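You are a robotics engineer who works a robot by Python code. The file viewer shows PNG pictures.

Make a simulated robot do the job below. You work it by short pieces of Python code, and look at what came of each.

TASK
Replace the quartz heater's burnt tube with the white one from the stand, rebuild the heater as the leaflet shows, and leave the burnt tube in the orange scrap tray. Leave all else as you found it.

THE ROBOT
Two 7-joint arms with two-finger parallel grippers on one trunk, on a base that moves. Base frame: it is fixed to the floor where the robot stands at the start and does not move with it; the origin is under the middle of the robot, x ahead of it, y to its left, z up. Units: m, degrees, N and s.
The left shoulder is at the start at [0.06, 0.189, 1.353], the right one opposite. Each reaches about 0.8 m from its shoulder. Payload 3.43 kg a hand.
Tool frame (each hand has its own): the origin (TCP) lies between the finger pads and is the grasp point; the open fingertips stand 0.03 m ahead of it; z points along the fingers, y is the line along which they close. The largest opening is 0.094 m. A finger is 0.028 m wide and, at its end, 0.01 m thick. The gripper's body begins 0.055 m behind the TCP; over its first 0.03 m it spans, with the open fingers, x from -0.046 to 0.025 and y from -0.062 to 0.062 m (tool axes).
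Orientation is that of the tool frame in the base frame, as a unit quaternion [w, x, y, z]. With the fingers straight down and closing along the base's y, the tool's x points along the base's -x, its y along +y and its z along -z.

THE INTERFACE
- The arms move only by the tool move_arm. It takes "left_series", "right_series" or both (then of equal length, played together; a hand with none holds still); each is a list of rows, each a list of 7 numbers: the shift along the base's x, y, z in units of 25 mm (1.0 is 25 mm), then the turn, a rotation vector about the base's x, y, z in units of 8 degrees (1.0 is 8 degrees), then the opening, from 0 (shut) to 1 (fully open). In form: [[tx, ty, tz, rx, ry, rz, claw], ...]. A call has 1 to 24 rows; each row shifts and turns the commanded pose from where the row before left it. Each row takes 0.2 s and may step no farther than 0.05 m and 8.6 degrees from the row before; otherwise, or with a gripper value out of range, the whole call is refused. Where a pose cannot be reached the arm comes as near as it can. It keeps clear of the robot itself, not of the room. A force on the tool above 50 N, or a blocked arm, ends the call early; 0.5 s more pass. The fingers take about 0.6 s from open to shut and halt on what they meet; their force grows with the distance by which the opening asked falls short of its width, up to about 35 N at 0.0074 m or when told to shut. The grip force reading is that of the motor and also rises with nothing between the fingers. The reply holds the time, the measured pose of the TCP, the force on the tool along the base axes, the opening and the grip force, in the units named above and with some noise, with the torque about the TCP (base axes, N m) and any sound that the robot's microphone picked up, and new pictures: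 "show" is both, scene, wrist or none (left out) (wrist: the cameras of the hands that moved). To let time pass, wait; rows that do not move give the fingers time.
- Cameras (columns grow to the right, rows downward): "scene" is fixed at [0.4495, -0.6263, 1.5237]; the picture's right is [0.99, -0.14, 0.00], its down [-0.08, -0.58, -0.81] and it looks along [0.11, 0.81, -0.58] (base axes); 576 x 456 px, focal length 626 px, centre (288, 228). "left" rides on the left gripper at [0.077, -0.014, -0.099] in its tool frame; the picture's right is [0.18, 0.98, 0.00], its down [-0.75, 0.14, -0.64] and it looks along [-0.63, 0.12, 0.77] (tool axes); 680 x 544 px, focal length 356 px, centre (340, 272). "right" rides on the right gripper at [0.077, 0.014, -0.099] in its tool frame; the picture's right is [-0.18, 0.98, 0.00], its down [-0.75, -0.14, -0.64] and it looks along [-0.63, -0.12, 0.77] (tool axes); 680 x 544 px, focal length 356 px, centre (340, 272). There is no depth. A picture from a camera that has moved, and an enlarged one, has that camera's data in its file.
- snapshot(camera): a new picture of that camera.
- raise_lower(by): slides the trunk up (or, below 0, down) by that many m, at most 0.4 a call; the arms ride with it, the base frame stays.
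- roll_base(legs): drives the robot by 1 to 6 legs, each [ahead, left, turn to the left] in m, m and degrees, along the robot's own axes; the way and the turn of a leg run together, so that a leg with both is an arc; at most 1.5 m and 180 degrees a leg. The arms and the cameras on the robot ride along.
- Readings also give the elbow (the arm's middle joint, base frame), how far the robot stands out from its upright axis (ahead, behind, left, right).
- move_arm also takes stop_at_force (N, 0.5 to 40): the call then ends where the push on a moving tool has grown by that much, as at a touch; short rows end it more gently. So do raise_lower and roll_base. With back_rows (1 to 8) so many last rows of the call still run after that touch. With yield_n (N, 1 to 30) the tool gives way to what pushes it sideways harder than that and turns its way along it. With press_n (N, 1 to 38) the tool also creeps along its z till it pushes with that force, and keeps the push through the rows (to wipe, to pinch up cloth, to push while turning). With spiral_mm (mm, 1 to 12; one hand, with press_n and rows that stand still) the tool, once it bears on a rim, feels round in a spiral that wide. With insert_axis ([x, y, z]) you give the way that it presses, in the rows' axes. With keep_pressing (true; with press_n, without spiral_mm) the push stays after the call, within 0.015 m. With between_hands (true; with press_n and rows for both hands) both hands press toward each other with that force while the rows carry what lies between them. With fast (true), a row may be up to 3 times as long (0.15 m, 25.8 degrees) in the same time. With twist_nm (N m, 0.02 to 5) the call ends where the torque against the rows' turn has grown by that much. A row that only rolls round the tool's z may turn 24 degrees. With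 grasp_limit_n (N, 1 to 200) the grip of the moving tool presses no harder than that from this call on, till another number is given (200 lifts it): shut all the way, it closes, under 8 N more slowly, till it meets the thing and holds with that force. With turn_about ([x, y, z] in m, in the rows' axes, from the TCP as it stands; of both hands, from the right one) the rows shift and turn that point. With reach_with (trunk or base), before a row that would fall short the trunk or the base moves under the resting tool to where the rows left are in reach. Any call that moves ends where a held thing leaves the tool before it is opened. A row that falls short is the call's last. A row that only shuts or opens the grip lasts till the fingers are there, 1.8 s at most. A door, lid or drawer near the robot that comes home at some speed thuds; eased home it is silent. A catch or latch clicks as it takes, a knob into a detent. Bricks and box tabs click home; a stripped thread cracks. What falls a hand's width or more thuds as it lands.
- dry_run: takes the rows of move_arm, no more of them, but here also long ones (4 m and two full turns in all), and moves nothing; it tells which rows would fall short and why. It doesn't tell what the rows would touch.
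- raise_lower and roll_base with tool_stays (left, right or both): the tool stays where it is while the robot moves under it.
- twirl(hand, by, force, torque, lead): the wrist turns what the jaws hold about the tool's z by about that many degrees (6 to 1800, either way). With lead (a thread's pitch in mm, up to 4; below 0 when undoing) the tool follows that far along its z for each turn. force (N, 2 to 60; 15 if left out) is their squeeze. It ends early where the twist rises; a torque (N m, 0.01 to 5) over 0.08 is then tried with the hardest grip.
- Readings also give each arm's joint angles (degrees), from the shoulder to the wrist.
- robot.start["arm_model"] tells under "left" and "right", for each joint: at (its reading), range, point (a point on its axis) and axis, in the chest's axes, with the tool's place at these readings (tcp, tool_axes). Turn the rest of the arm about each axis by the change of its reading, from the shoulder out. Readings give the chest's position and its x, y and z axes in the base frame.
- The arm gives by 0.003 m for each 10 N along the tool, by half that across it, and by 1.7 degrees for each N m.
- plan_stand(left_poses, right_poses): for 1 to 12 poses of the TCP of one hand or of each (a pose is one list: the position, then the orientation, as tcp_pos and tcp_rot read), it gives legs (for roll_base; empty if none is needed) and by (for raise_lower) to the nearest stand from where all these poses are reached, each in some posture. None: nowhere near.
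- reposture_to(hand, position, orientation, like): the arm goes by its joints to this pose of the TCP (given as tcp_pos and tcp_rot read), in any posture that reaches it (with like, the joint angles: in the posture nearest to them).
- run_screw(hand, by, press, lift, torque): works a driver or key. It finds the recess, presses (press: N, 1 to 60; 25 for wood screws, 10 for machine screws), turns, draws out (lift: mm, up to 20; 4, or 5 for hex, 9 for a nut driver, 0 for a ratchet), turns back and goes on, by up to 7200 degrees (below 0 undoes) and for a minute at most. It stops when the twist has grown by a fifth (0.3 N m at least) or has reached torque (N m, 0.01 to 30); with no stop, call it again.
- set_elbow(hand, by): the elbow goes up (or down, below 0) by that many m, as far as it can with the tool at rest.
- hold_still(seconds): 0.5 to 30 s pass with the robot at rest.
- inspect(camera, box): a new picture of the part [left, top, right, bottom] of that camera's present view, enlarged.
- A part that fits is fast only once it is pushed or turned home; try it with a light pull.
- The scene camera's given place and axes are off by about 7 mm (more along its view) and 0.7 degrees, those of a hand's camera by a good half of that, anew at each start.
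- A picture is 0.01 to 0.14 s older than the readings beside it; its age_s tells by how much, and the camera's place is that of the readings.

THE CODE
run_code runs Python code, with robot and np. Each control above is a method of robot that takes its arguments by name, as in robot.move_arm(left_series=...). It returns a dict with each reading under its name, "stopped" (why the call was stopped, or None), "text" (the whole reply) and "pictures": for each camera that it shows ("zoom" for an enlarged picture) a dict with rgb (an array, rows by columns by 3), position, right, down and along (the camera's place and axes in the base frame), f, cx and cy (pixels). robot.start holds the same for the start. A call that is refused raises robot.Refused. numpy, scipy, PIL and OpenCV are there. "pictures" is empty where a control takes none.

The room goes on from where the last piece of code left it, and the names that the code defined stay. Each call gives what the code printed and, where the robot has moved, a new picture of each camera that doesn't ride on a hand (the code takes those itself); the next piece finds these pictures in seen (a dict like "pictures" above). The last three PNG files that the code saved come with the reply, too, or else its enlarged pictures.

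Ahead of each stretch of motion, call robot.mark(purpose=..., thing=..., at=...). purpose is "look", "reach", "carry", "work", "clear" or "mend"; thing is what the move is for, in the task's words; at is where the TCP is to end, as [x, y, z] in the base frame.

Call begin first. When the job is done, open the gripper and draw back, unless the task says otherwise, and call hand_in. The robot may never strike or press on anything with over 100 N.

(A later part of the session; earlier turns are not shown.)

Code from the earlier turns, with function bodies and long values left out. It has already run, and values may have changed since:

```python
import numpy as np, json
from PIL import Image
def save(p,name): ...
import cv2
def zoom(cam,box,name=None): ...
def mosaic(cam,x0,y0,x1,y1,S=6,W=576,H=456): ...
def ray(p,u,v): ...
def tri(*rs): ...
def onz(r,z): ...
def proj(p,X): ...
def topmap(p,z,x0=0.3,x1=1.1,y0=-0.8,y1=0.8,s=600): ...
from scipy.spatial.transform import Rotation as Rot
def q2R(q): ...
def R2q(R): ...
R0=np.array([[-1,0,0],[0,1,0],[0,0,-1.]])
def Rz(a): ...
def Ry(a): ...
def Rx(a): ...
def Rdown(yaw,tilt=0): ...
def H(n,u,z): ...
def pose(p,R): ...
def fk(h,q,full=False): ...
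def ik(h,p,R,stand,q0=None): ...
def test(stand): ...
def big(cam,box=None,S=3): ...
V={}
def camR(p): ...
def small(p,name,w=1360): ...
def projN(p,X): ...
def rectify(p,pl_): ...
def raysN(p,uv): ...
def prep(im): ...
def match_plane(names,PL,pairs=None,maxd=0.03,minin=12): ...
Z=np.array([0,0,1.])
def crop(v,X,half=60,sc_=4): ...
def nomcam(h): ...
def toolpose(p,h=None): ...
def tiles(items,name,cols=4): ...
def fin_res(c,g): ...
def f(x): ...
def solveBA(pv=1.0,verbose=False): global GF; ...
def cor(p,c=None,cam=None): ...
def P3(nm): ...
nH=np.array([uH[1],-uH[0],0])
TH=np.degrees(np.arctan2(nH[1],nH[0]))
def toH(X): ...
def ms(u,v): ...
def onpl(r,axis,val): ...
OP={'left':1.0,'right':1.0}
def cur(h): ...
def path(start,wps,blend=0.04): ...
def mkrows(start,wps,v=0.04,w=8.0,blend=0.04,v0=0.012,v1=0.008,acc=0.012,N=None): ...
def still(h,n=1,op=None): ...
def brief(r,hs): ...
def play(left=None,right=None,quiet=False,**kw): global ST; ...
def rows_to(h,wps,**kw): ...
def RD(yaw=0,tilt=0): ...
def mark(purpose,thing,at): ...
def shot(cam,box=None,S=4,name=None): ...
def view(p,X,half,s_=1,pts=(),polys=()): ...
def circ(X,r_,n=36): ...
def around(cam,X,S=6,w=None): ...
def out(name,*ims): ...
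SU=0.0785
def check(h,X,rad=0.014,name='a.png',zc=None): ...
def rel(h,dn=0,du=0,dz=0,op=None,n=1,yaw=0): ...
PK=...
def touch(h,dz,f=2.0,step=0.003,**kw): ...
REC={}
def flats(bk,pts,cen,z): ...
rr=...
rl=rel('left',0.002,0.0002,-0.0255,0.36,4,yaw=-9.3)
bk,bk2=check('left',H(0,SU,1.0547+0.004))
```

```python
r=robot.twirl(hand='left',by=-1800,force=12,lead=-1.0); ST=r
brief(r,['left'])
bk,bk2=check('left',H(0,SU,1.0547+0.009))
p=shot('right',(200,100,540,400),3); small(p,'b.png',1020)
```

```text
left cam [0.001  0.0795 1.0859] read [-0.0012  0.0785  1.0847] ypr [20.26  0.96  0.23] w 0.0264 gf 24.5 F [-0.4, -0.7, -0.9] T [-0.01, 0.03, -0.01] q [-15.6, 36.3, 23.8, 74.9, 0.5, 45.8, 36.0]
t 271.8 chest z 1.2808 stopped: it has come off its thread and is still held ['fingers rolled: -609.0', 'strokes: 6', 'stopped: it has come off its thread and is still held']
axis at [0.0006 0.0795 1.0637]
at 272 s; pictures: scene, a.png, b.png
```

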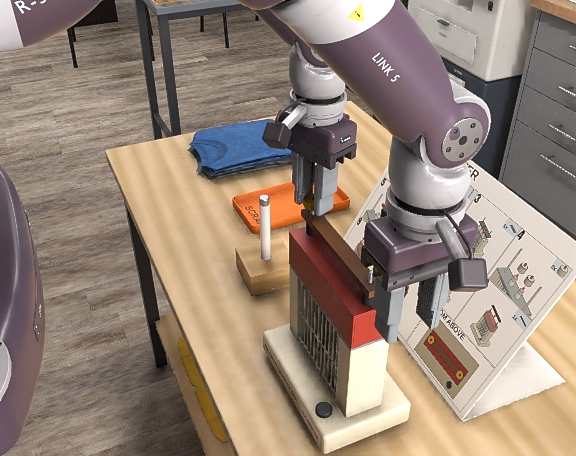

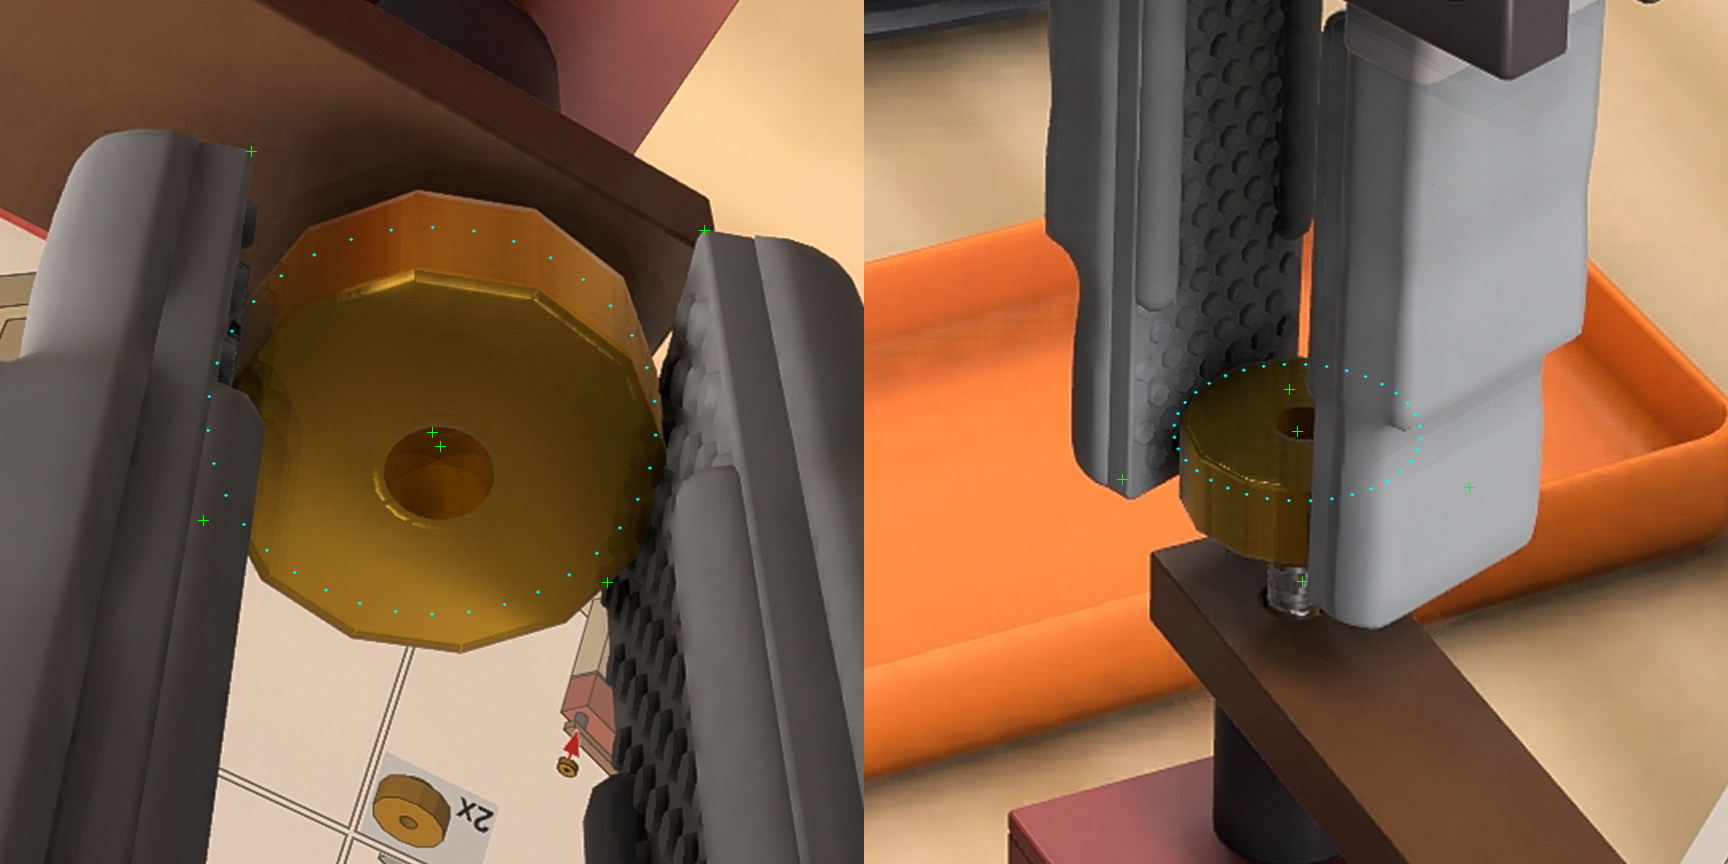

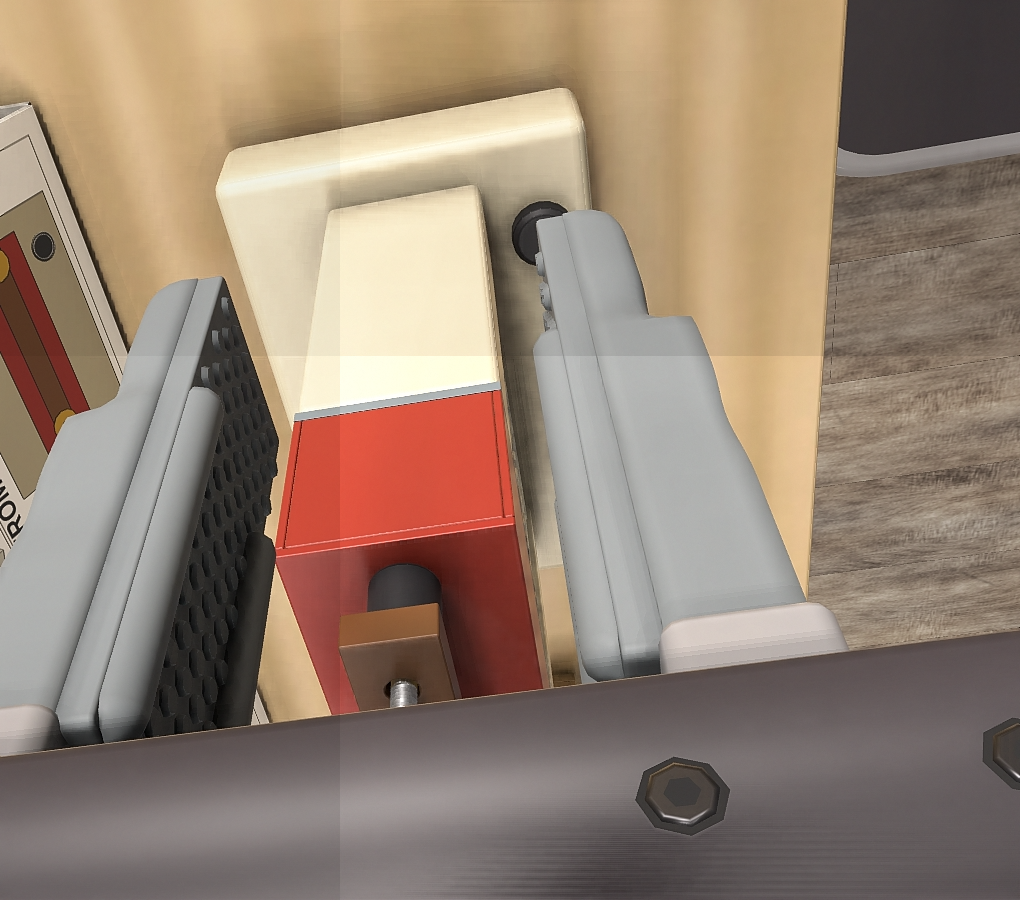

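```python
OP['left']=0.0
PK.update(nutL=(-0.095,0.19),spL=(-0.09,0.265),link=(-0.095,0.35))
t,R=cur('left'); h0=toH(t)
mark('carry','left nut',H(*PK['nutL'],0.804))
rl=rows_to('left',[(H(h0[0],h0[1],1.113),None),(H(-0.07,0.17,1.10),RD(5)),(H(*PK['nutL'],0.90),RD(0)),(H(*PK['nutL'],0.811),RD(0))],blend=[0.012,0.06,0.05],v=0.045)
rr=still('right',4)+rows_to('right',[(H(0,-0.02,1.102),RD(90)),(H(0,-0.02,1.0625),RD(90),0.40)],blend=0.025)
print(len(rl),len(rr))
play(left=rl,right=rr,grasp_limit_n=15)
def box(n0,n1,u0,u1,z,m=12):
    a=np.linspace(0,1,m); return np.array([H(n0+(n1-n0)*s_,u_,z) for s_ in a for u_ in(u0,u1)]+[H(n_,u0+(u1-u0)*s_,z) for s_ in np.linspace(0,1,4*m) for n_ in(n0,n1)])
def full(h,name,pts=(),polys=(),boxx=(0,0,680,400),S=3):
    p=shot(h,boxx,S); q=cor(p); im=p['rgb'].copy()
    if h!='scene':
        t,R=toolpose(p); w=ST[h+'_gripper_width']; pts=list(pts)+[t+R@[sx*0.0138,sy*(w/2+0.001),0.03] for sx in(-1,1) for sy in(-1,1)]
    for P in pts:
        a=projN(q,np.array(P)); cv2.drawMarker(im,(int(round(a[0])),int(round(a[1]))),(0,255,0),cv2.MARKER_CROSS,13,1)
    for P in polys:
        for b in projN(q,np.array(P)):
            if abs(b).max()<1e4: cv2.circle(im,(int(round(b[0]*8)),int(round(b[1]*8))),9,(0,255,255),-1,cv2.LINE_AA,3)
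    Image.fromarray(im).save(name); return (lambda x,y:ray(q,x,y)),p
bk,p=full('right','a.png',[H(0,-SU,1.0547),H(0,-SU,1.040)],[box(-0.011,0.011,-0.0943,0.0943,1.040)],(120,0,560,400))
```

```text
12 11
left cam [-0.0964  0.1894  0.8116] read [-0.0955  0.1902  0.8103] ypr [ 0.14  0.07 -0.17] w 0.0267 gf 14.9 F [-0.1, 0.5, -0.4] T [0.02, 0.0, 0.0] q [-2.6, 60.6, 42.5, 70.8, 1.1, 6.0, 2.0]
right cam [ 0.0003 -0.0187  1.0622] read [-0.0009 -0.0162  1.0627] ypr [89.99 -0.08 -0.07] w 0.0377 gf 0.0 F [-0.7, -0.1, 0.1] T [0.02, 0.03, -0.05] q [-19.3, 36.4, 30.0, 68.0, 0.0, 45.4, -71.1]
t 275.3 chest z 1.2731 stopped: None ["left joints allow a turn about the tool's z of: [340.0, -170.0]", "right joints allow a turn about the tool's z of: [240.0, -100.0]"]
at 275 s; pictures: scene, a.png
```

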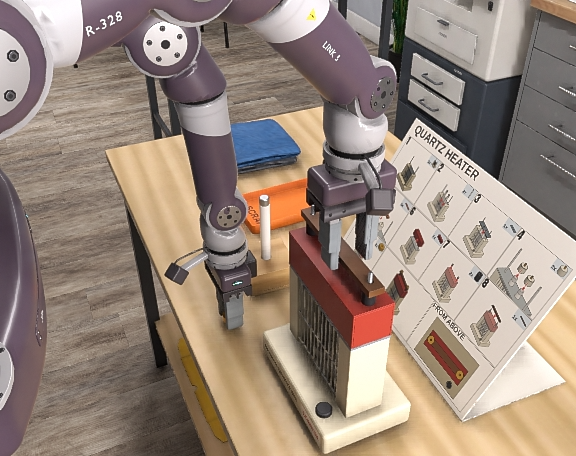

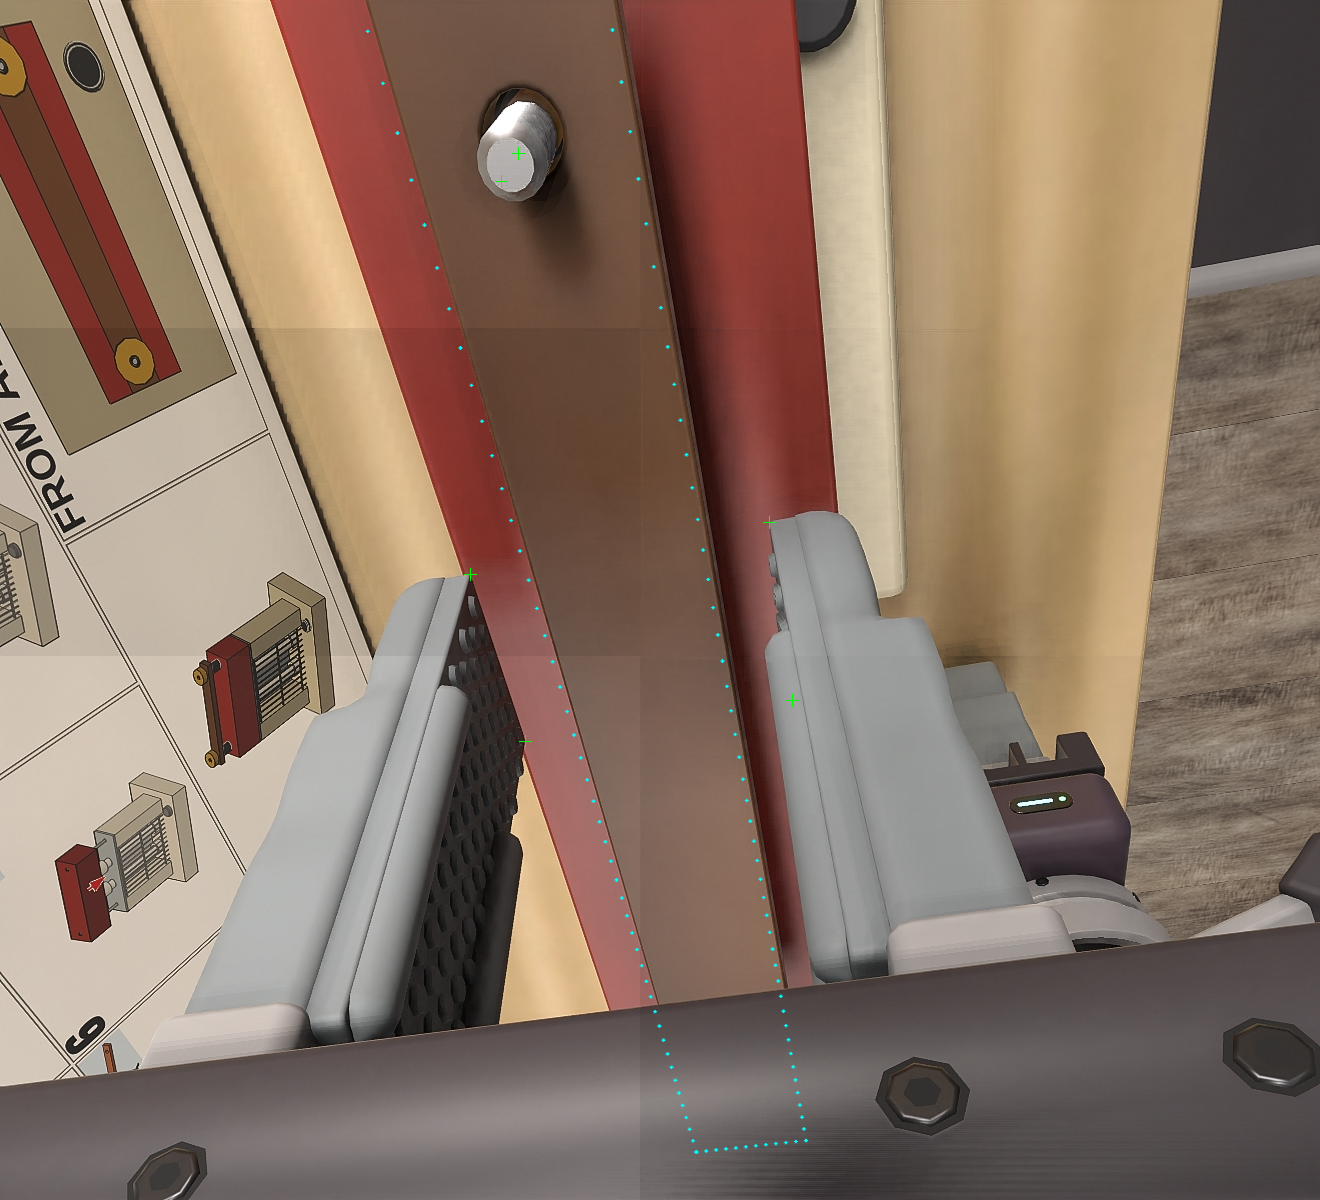

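```python
def cur(h):
    p=robot.snapshot(camera=h)['pictures'][h]; t,R=toolpose(p,h)
    R2=q2R(ST[h+'_tcp_rot']); return (t+np.array(ST[h+'_tcp_pos']))/2, Rot.from_matrix([R,R2]).mean([2,1]).as_matrix()
def brief(r,hs):
    for h in hs:
        t,R=cur(h); e=Rot.from_matrix(Rz(-TH)@R@R0.T).as_euler('ZYX',degrees=True)
        print(h,'at',toH(t),'d',np.round((toH(t)-toH(r[h+'_tcp_pos']))*1000,1),'ypr',np.round(e,2),'w',r[h+'_gripper_width'],'gf',r[h+'_grasp_force'],'F',r[h+'_ft_force'],'T',r[h+'_wrist_torque'],'q',r[h+'_joint angles'])
    extra=[l for l in r['text'].split('\n') if not l.startswith(('left_','right_','trunk','robot x','stands','chest','clock','stopped','left joints','right joints'))]
    print('t',r['clock'],'chest z',r['chest position'][2],'stopped:',r['stopped'],extra)
r=touch('left',-0.015,2.0,0.003)
REC['nutL']=cur('left')
mark('reach','handle',H(0,-0.018,1.0625))
play(left=still('left',3,0.42),right=still('right',3,0.0))
REC['handle0']=cur('right')
bk,p=full('right','a.png',[H(0,-SU,1.0547),H(0,-SU,1.040)],[box(-0.011,0.011,-0.0943,0.0943,1.040)],(120,0,560,400)); V['handle0']=p
bk,p=full('left','b.png',[],[],(200,120,480,344))
```

```text
left at [-0.0956  0.19    0.8044] d [-0.4 -0.2 -0.1] ypr [ 0.2  -0.01 -0.1 ] w 0.0267 gf 14.7 F [0.2, 0.0, -0.9] T [0.01, 0.0, 0.02] q [-2.6, 61.9, 42.3, 69.8, 1.2, 5.9, 1.9]
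t 276.6 chest z 1.273 stopped: stopped in row 4 (left hand): the force on the tool changed by as much as was asked; the commanded pose now lies on the row's line, as far along as the tool got []
left at [-0.0961  0.1897  0.8046] d [-0.3 -0.2 -0.1] ypr [ 0.19  0.05 -0.11] w 0.0394 gf 0.0 F [0.3, 0.8, -0.8] T [0.0, 0.05, -0.02] q [-2.6, 62.0, 42.2, 69.7, 1.5, 6.0, 1.7]
right at [-0.0011 -0.0177  1.0622] d [ 0.1 -0.6  0.3] ypr [89.91  0.26  0.05] w 0.0211 gf 12.7 F [-2.6, -1.6, 0.8] T [0.03, 0.11, 0.0] q [-19.4, 36.5, 29.9, 67.9, -0.3, 45.7, -70.8]
t 278.2 chest z 1.273 stopped: None []
at 278 s; pictures: scene, a.png, b.png
```

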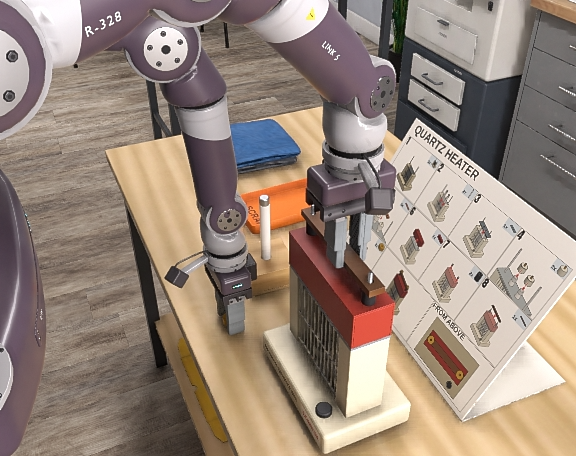

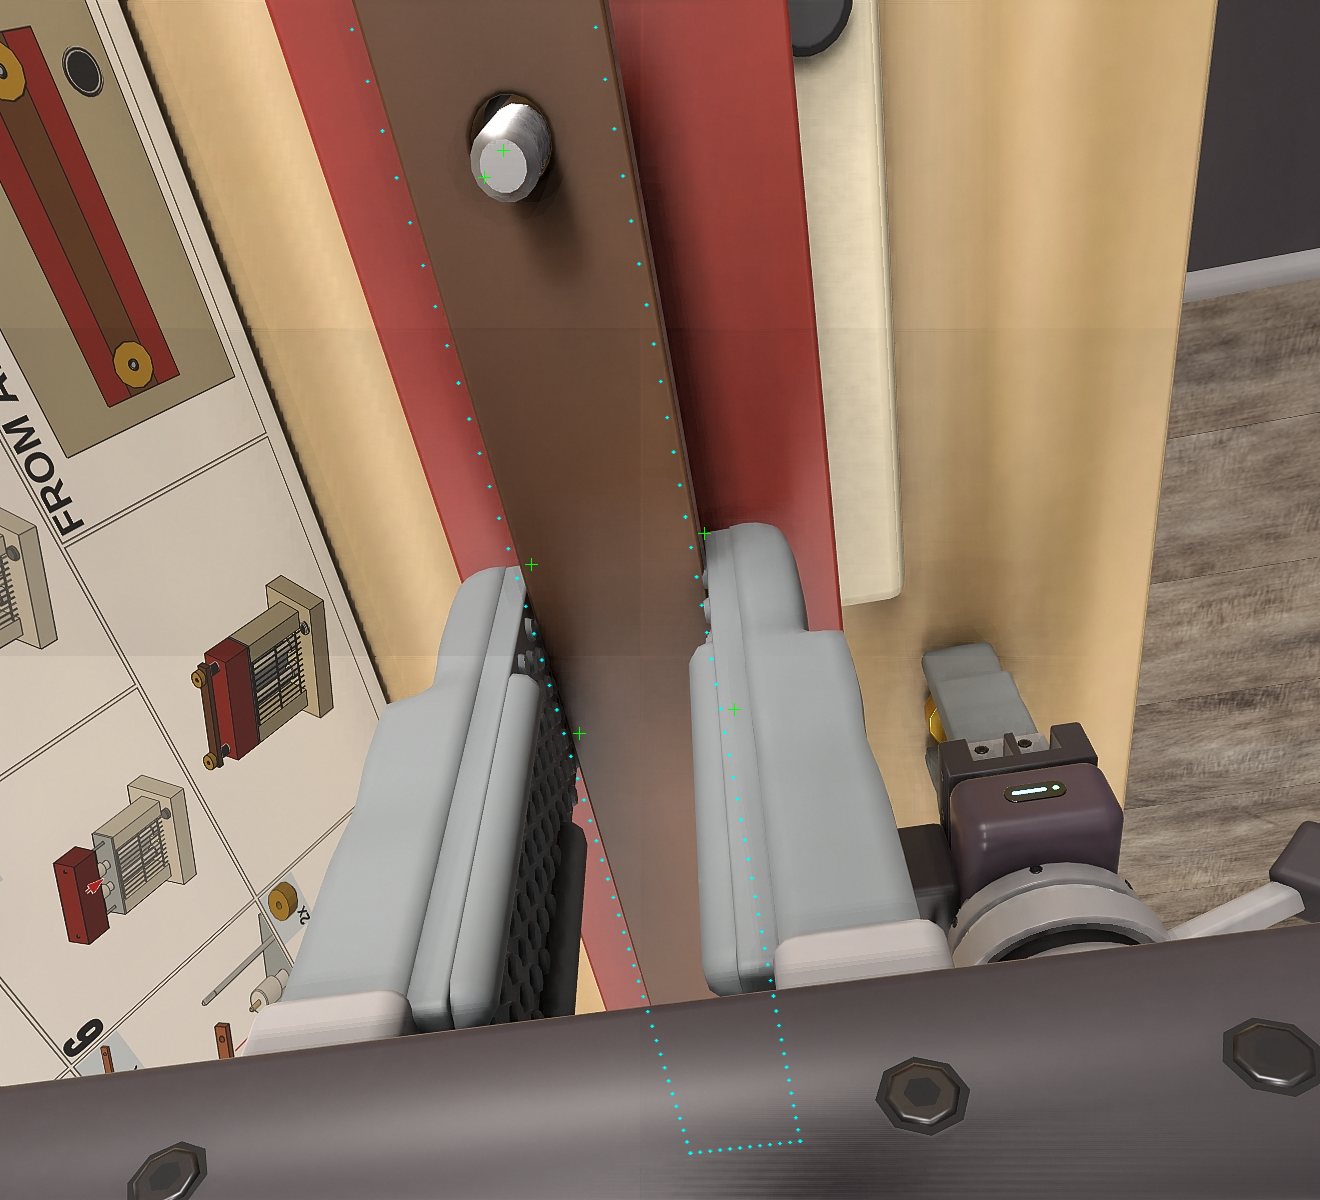

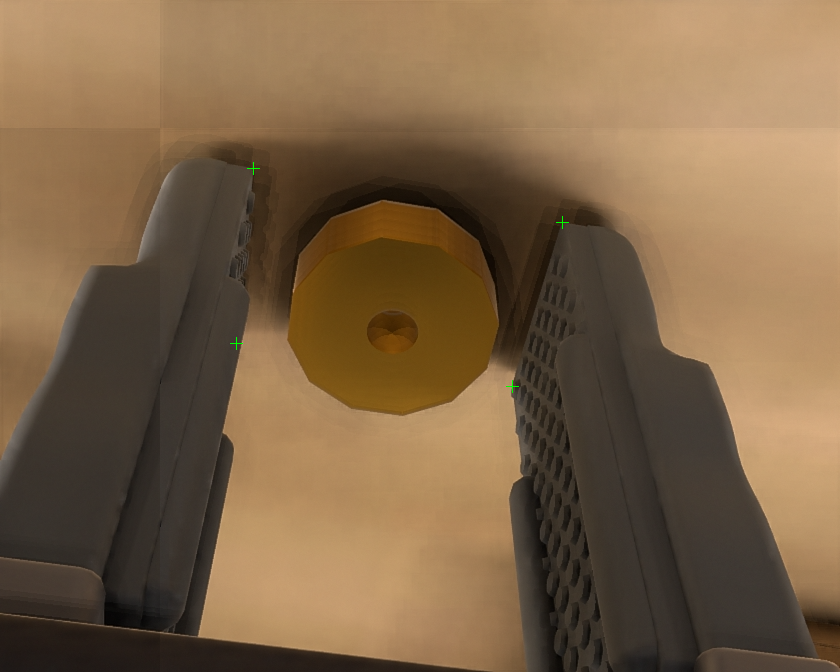

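```python
t,R=cur('right'); h0=toH(t)
PK['handle']=(-0.10,-0.36)
mark('carry','handle',H(*PK['handle'],0.80))
rr=rel('right',-0.001,0,0.004,None,1)+mkrows((t+nH*-0.001+Z*0.004,R,0.0),[(H(h0[0]-0.001,h0[1],1.115),None),(H(-0.085,-0.24,1.09),RD(90)),(H(*PK['handle'],0.90),RD(90)),(H(*PK['handle'],0.808),RD(90))],blend=[0.014,0.08,0.05],v=0.045,v0=0.008)
rl=rows_to('left',[(H(PK['nutL'][0],PK['nutL'][1],0.89),RD()),(H(-0.08,0.18,1.06),RD()),(H(-0.02,0.10,1.11),RD(),0.36),(H(0,SU,1.10),RD()),(H(0,SU,1.046),RD(),0.34)],blend=[0.05,0.05,0.02,0.012],v=0.04)
print(len(rl),len(rr))
play(left=still('left',1)+rl,right=rr)
bk,bk2=check('left',H(0,SU,1.031),0.009)
bk_,p=full('right','b.png',[],[],(120,0,560,400),2)
```

```text
14 17
left at [-0.0002  0.0792  1.0455] d [0.1 0.6 0.3] ypr [-0.25  0.04 -0.11] w 0.0328 gf 0.0 F [-0.4, -0.5, 0.3] T [0.06, 0.02, 0.01] q [-15.6, 38.7, 26.0, 74.4, 0.2, 40.8, 15.7]
right at [-0.098  -0.3605  0.8097] d [ 0.1 -1.2  0.2] ypr [89.93 -0.17 -0.22] w 0.0211 gf 13.4 F [0.5, 0.0, -0.1] T [0.0, -0.01, 0.03] q [28.3, 64.4, 41.0, 58.4, 1.0, 15.9, -119.7]
t 283.2 chest z 1.272 stopped: None []
axis at [-0.0001  0.0798  1.031 ]
at 283 s; pictures: scene, a.png, b.png
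```

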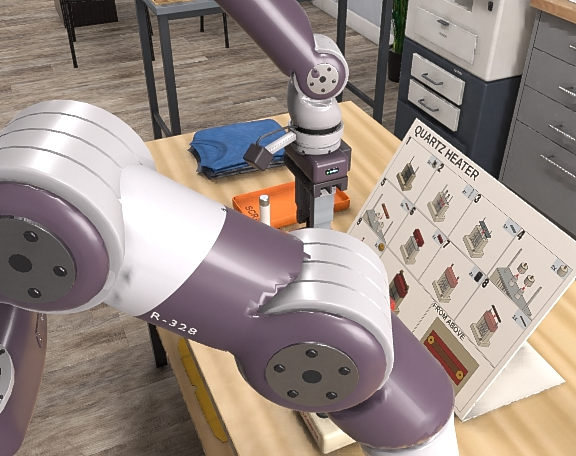

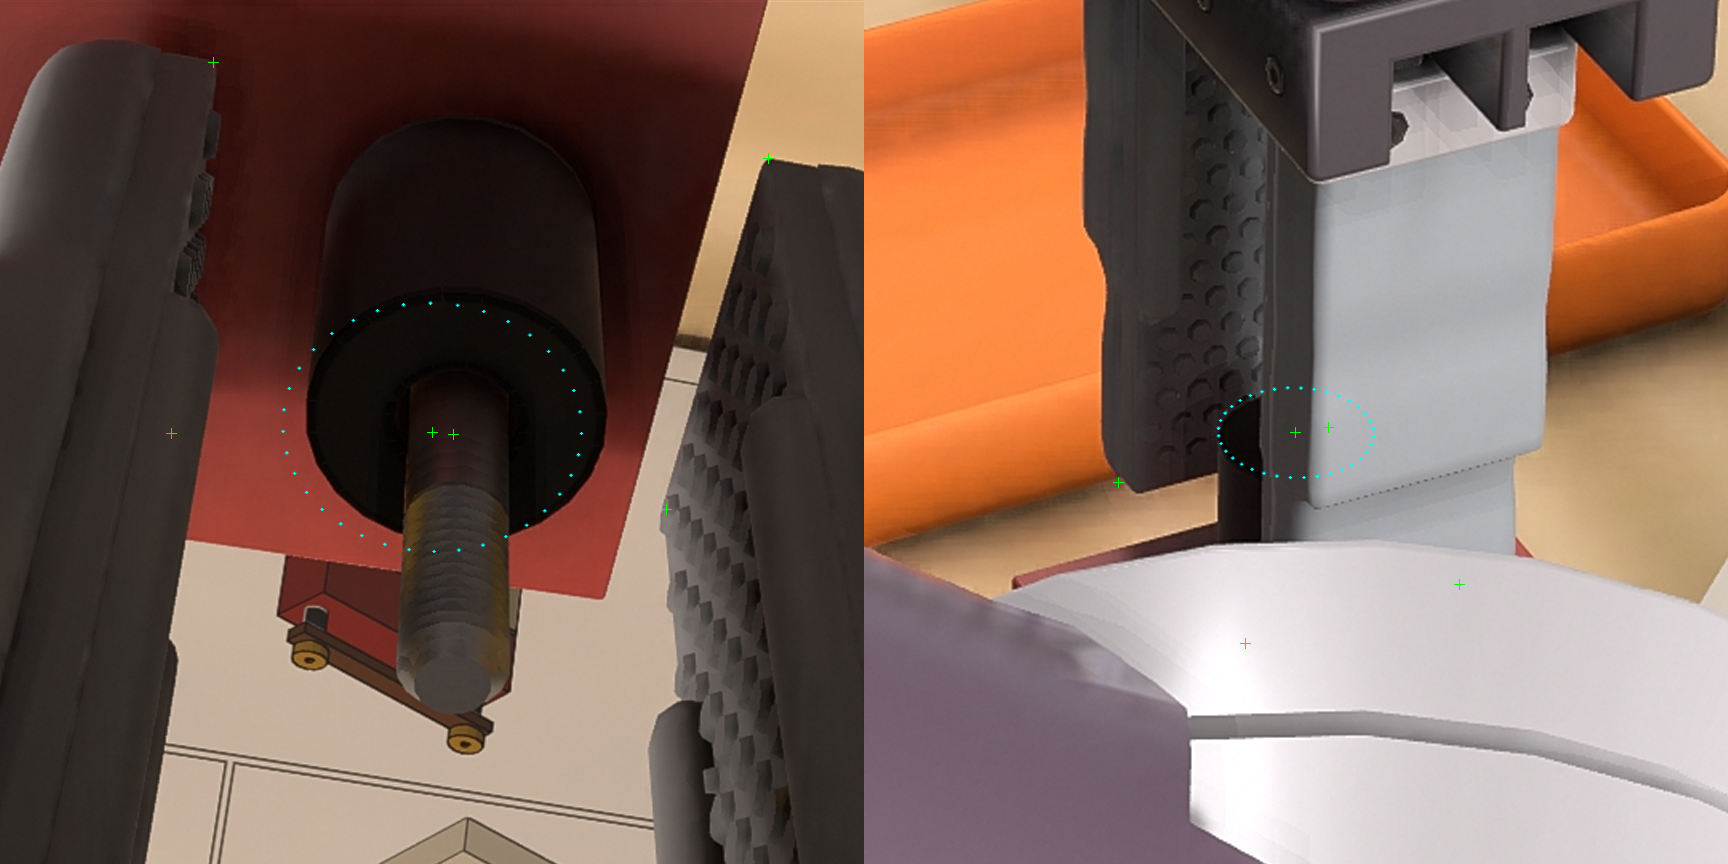

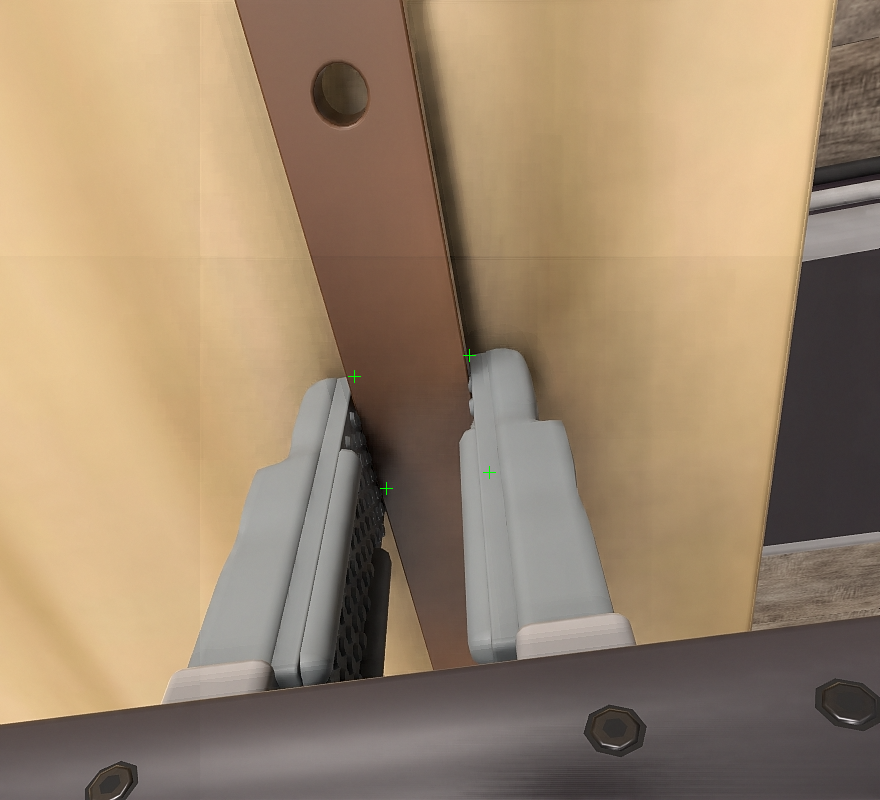

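```python
r=touch('right',-0.015,2.0,0.003)
REC['handle']=cur('right')
mark('reach','left spacer',H(0,SU,1.045))
play(right=still('right',3,0.40),left=still('left',3,0.0),grasp_limit_n=12)
REC['spL0']=cur('left')
bk,p=full('right','a.png',[],[],(120,0,560,400),2)
bk,p=full('left','b.png',[],[],(200,120,480,344)); V['spL0']=p
```

```text
right at [-0.0998 -0.359   0.8002] d [ 0.8 -1.1  0.6] ypr [89.9  -0.09 -0.17] w 0.0215 gf 12.9 F [0.2, 0.1, 0.8] T [-0.09, 0.02, 0.0] q [28.2, 66.4, 40.5, 57.1, 0.6, 15.8, -119.2]
t 284.6 chest z 1.2719 stopped: stopped in row 5 (right hand): the force on the tool changed by as much as was asked; the commanded pose now lies on the row's line, as far along as the tool got []
left at [0.0002 0.0788 1.0464] d [0.3 0.1 1. ] ypr [-0.3  -0.06  0.15] w 0.0176 gf 10.4 F [-0.5, 0.6, 0.2] T [0.0, 0.02, 0.0] q [-15.7, 38.8, 25.9, 74.2, -0.1, 41.0, 16.0]
right at [-0.0994 -0.3588  0.8002] d [ 0.7 -1.1  0.6] ypr [89.88 -0.19 -0.14] w 0.0371 gf 0.0 F [-0.4, 0.5, 0.7] T [0.01, 0.02, -0.03] q [28.2, 66.5, 40.5, 57.0, 0.8, 15.9, -119.4]
t 286.4 chest z 1.272 stopped: None []
at 286 s; pictures: scene, a.png, b.png
```

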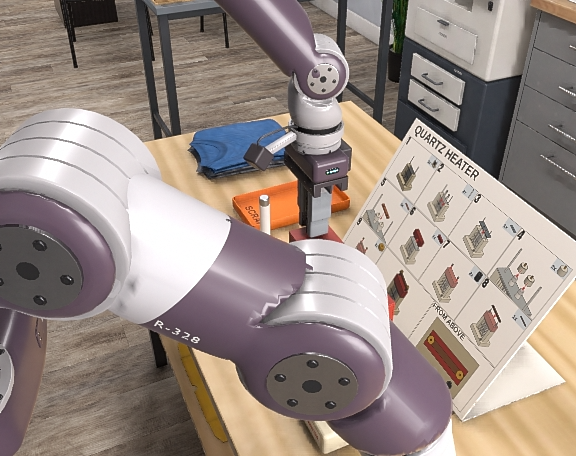

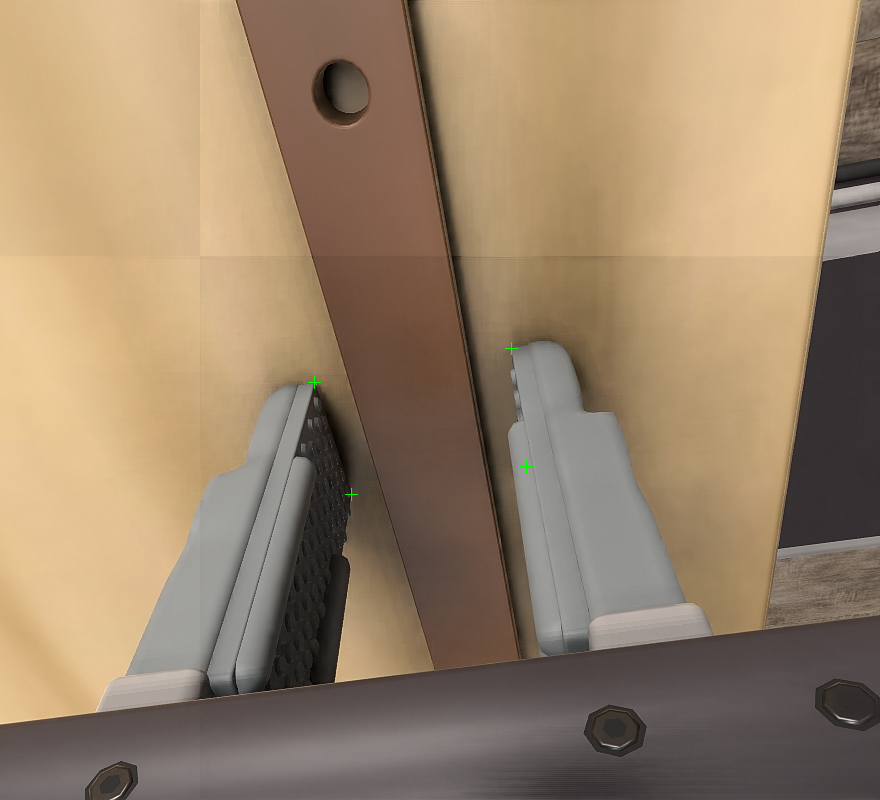

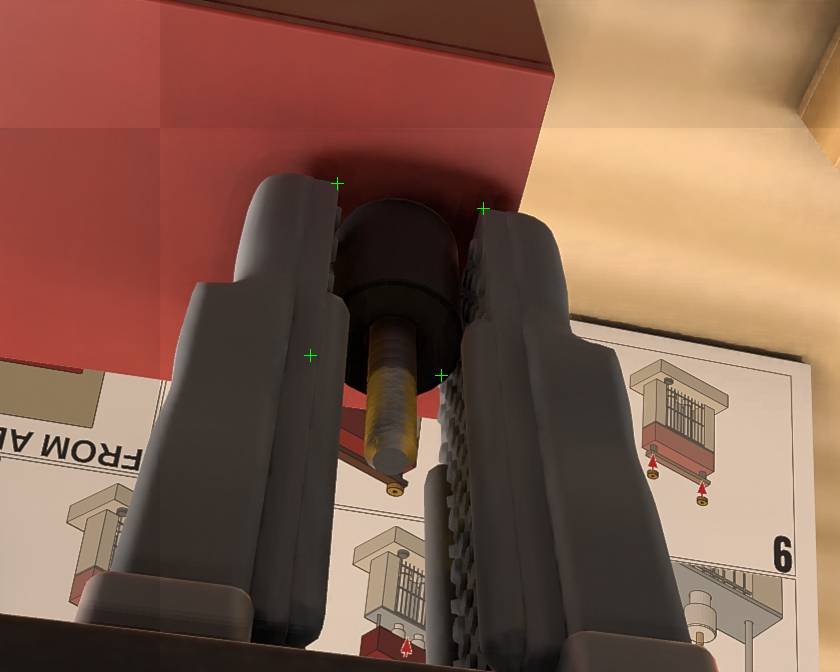

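```python
t,R=cur('left'); h0=toH(t)
mark('carry','left spacer',H(*PK['spL'],0.808))
rl=rows_to('left',[(H(h0[0],h0[1],1.12),None),(H(-0.085,0.20,1.10),RD()),(H(*PK['spL'],0.92),RD()),(H(*PK['spL'],0.815),RD())],blend=[0.016,0.07,0.05],v=0.045,v0=0.01)
hp=toH(REC['handle'][0])
rr=rows_to('right',[(H(hp[0],hp[1],0.88),RD(90)),(H(-0.06,-0.24,1.07),RD(90)),(H(-0.005,-0.11,1.11),RD(90),0.36),(H(-0.0005,-SU,1.10),RD(90)),(H(-0.0005,-SU,1.046),RD(90),0.34)],blend=[0.05,0.06,0.02,0.012],v=0.042)
print(len(rl),len(rr))
play(left=rl,right=rr)
bk,bk2=check('right',H(0,-SU,1.031),0.009)
```

```text
14 15
left at [-0.0916  0.2657  0.8148] d [ 0.6 -0.3  0.7] ypr [ 0.19 -0.19 -0.33] w 0.0175 gf 10.1 F [-0.7, 0.1, 0.4] T [0.04, -0.01, 0.01] q [9.8, 60.2, 42.0, 70.0, 2.4, 7.5, -11.6]
right at [-0.0015 -0.08    1.045 ] d [-0.2 -1.3  0.1] ypr [90.13 -0.24  0.15] w 0.0344 gf 0.1 F [0.5, -0.7, 0.3] T [-0.05, -0.02, 0.01] q [-11.8, 35.1, 31.9, 72.1, 0.3, 40.8, -79.1]
t 291.1 chest z 1.2718 stopped: None []
axis at [-0.0018 -0.0812  1.031 ]
at 291 s; pictures: scene, a.png
```

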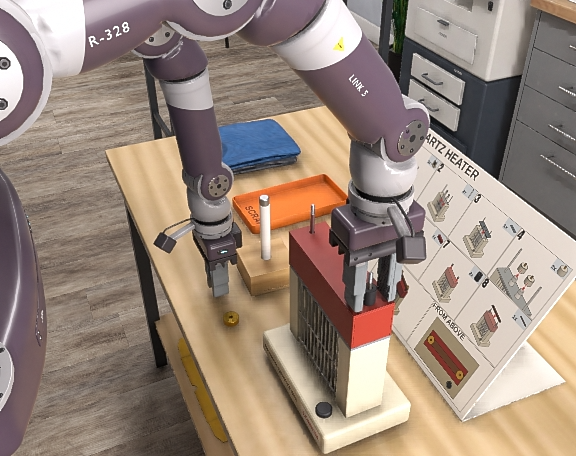

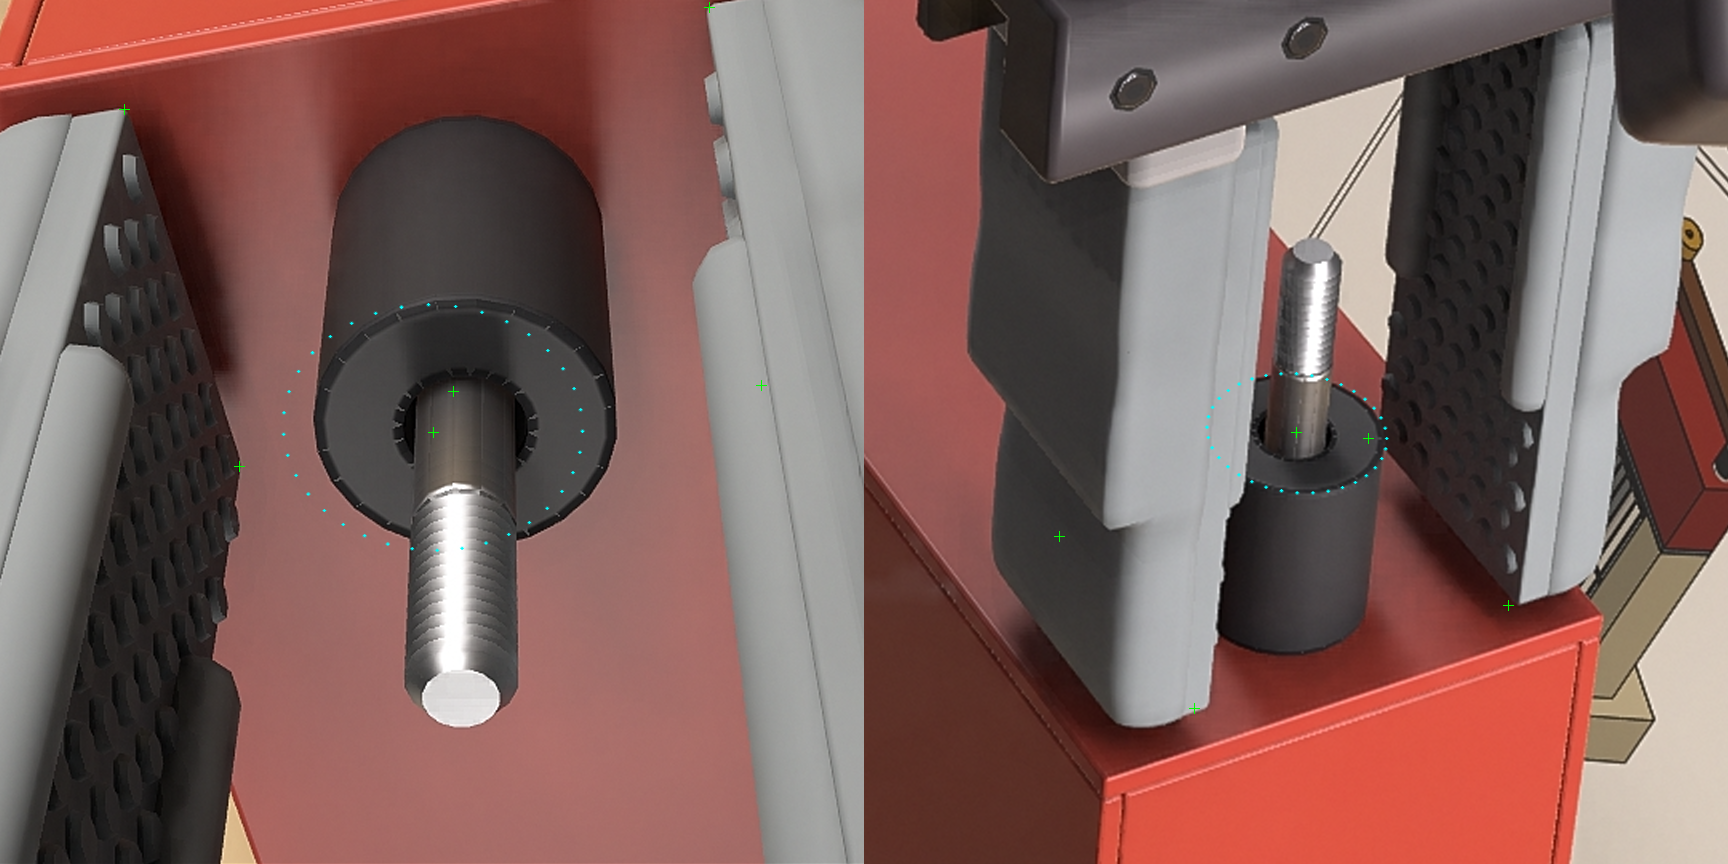

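```python
r=touch('left',-0.012,2.0,0.003)
REC['spL']=cur('left')
mark('reach','right spacer',H(0,-SU,1.045))
play(left=still('left',3,0.34),right=rel('right',-0.0003,0.001,0,0.2,1)+still('right',2,0.0))
REC['spR0']=cur('right')
bk,p=full('left','a.png',[],[],(200,120,480,344))
bk,p=full('right','b.png',[],[],(200,120,480,344)); V['spR0']=p
```

```text
left at [-0.0908  0.2654  0.8053] d [ 0.2 -0.1  0.4] ypr [ 0.17 -0.07 -0.31] w 0.0175 gf 9.9 F [-0.1, 0.2, 0.1] T [-0.02, 0.01, 0.02] q [9.6, 62.2, 41.6, 68.5, 2.4, 7.5, -11.4]
t 292.5 chest z 1.2717 stopped: stopped in row 4 (left hand): the force on the tool changed by as much as was asked; the commanded pose now lies on the row's line, as far along as the tool got []
left at [-0.0906  0.2657  0.8054] d [ 0.2 -0.2  0.4] ypr [ 0.18  0.04 -0.28] w 0.0323 gf 0.0 F [0.1, -1.0, 0.2] T [0.0, -0.03, 0.01] q [9.7, 62.3, 41.6, 68.4, 2.5, 7.7, -11.5]
right at [-0.0021 -0.0792  1.0461] d [ 0.8 -0.9  0.6] ypr [90.17 -0.15  0.18] w 0.0175 gf 10.1 F [0.5, -0.4, 0.1] T [0.02, 0.0, -0.02] q [-11.9, 35.1, 31.9, 72.1, 0.2, 40.9, -78.9]
t 294.1 chest z 1.2718 stopped: None []
at 294 s; pictures: scene, a.png, b.png
```

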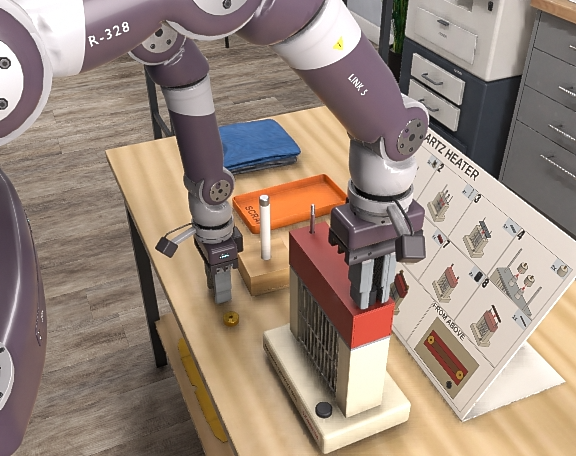

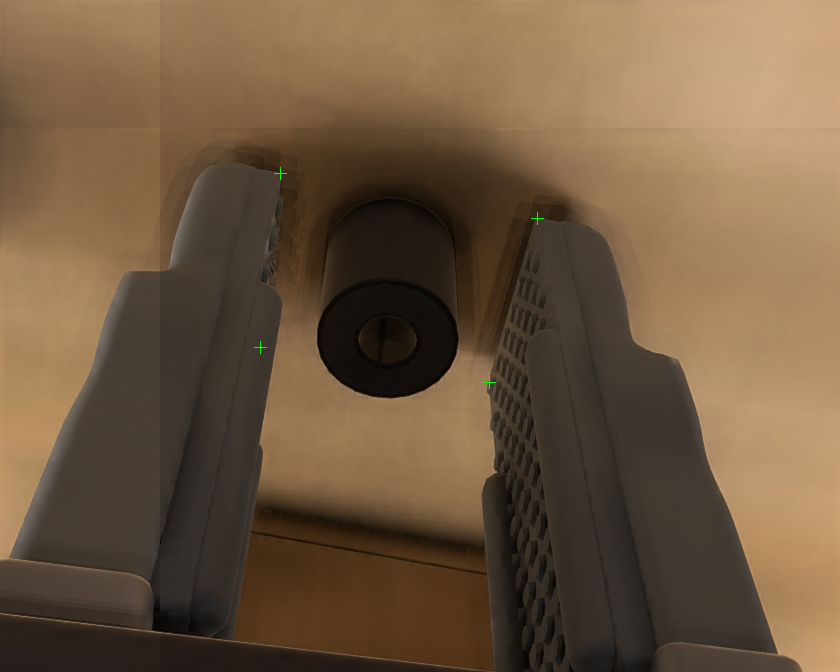

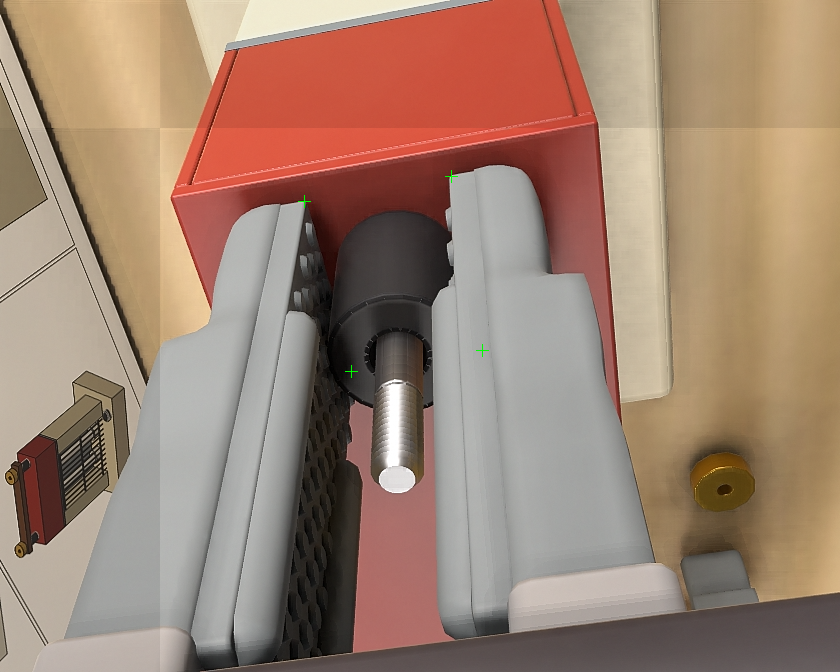

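```python
PK['spR']=(-0.065,-0.19)
t,R=cur('right'); h0=toH(t)
mark('carry','right spacer',H(*PK['spR'],0.807))
rr=rows_to('right',[(H(h0[0],h0[1],1.12),None),(H(-0.055,-0.185,1.11),RD(90)),(H(*PK['spR'],0.92),RD(90)),(H(*PK['spR'],0.813),RD(90))],blend=[0.016,0.06,0.05],v=0.045,v0=0.01)
hp=toH(REC['spL'][0])
rl=rows_to('left',[(H(hp[0],hp[1],0.89),RD()),(H(-0.08,0.25,0.98),RD(-25)),(H(-0.03,0.20,1.10),RD(-90),0.34)],blend=0.04,v=0.042)
print(len(rl),len(rr))
play(left=rl,right=rr)
r=touch('right',-0.012,2.0,0.003)
REC['spR']=cur('right')
if r['stopped']:
    mark('clear','right spacer',H(*PK['spR'],0.807))
    play(right=still('right',2,0.34))
bk,p=full('right','b.png',[],[],(200,120,480,344))
```

```text
15 13
left at [-0.03    0.2004  1.1002] d [0.4 1.  0.3] ypr [-90.19  -0.06   0.02] w 0.0323 gf 0.1 F [0.3, -0.7, -1.0] T [-0.01, 0.02, 0.03] q [-0.7, 23.5, 28.8, 87.0, 0.1, 40.6, -89.3]
right at [-0.0639 -0.1903  0.812 ] d [ 0.8 -0.5  0.1] ypr [90.16 -0.12  0.16] w 0.0174 gf 9.6 F [-0.7, 0.6, 0.0] T [-0.02, 0.03, -0.01] q [2.6, 62.6, 42.0, 61.7, 0.6, 13.8, -93.8]
t 297.7 chest z 1.2726 stopped: None []
right at [-0.0649 -0.1901  0.8055] d [-0.4 -1.4  1. ] ypr [90.13 -0.15  0.19] w 0.0174 gf 10.3 F [-0.6, 0.9, 0.0] T [-0.03, 0.02, 0.03] q [2.5, 64.1, 41.6, 60.6, 0.6, 13.8, -93.7]
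t 299.1 chest z 1.2726 stopped: stopped in row 4 (right hand): the force on the tool changed by as much as was asked; the commanded pose now lies on the row's line, as far along as the tool got []
right at [-0.0648 -0.1902  0.8058] d [-0.2 -1.3  0.3] ypr [90.21 -0.17  0.25] w 0.0324 gf 0.1 F [0.2, -0.2, -0.9] T [-0.03, 0.03, -0.02] q [2.6, 64.1, 41.6, 60.6, 0.6, 13.8, -93.8]
t 299.8 chest z 1.2726 stopped: None []
at 300 s; pictures: scene, b.png
```

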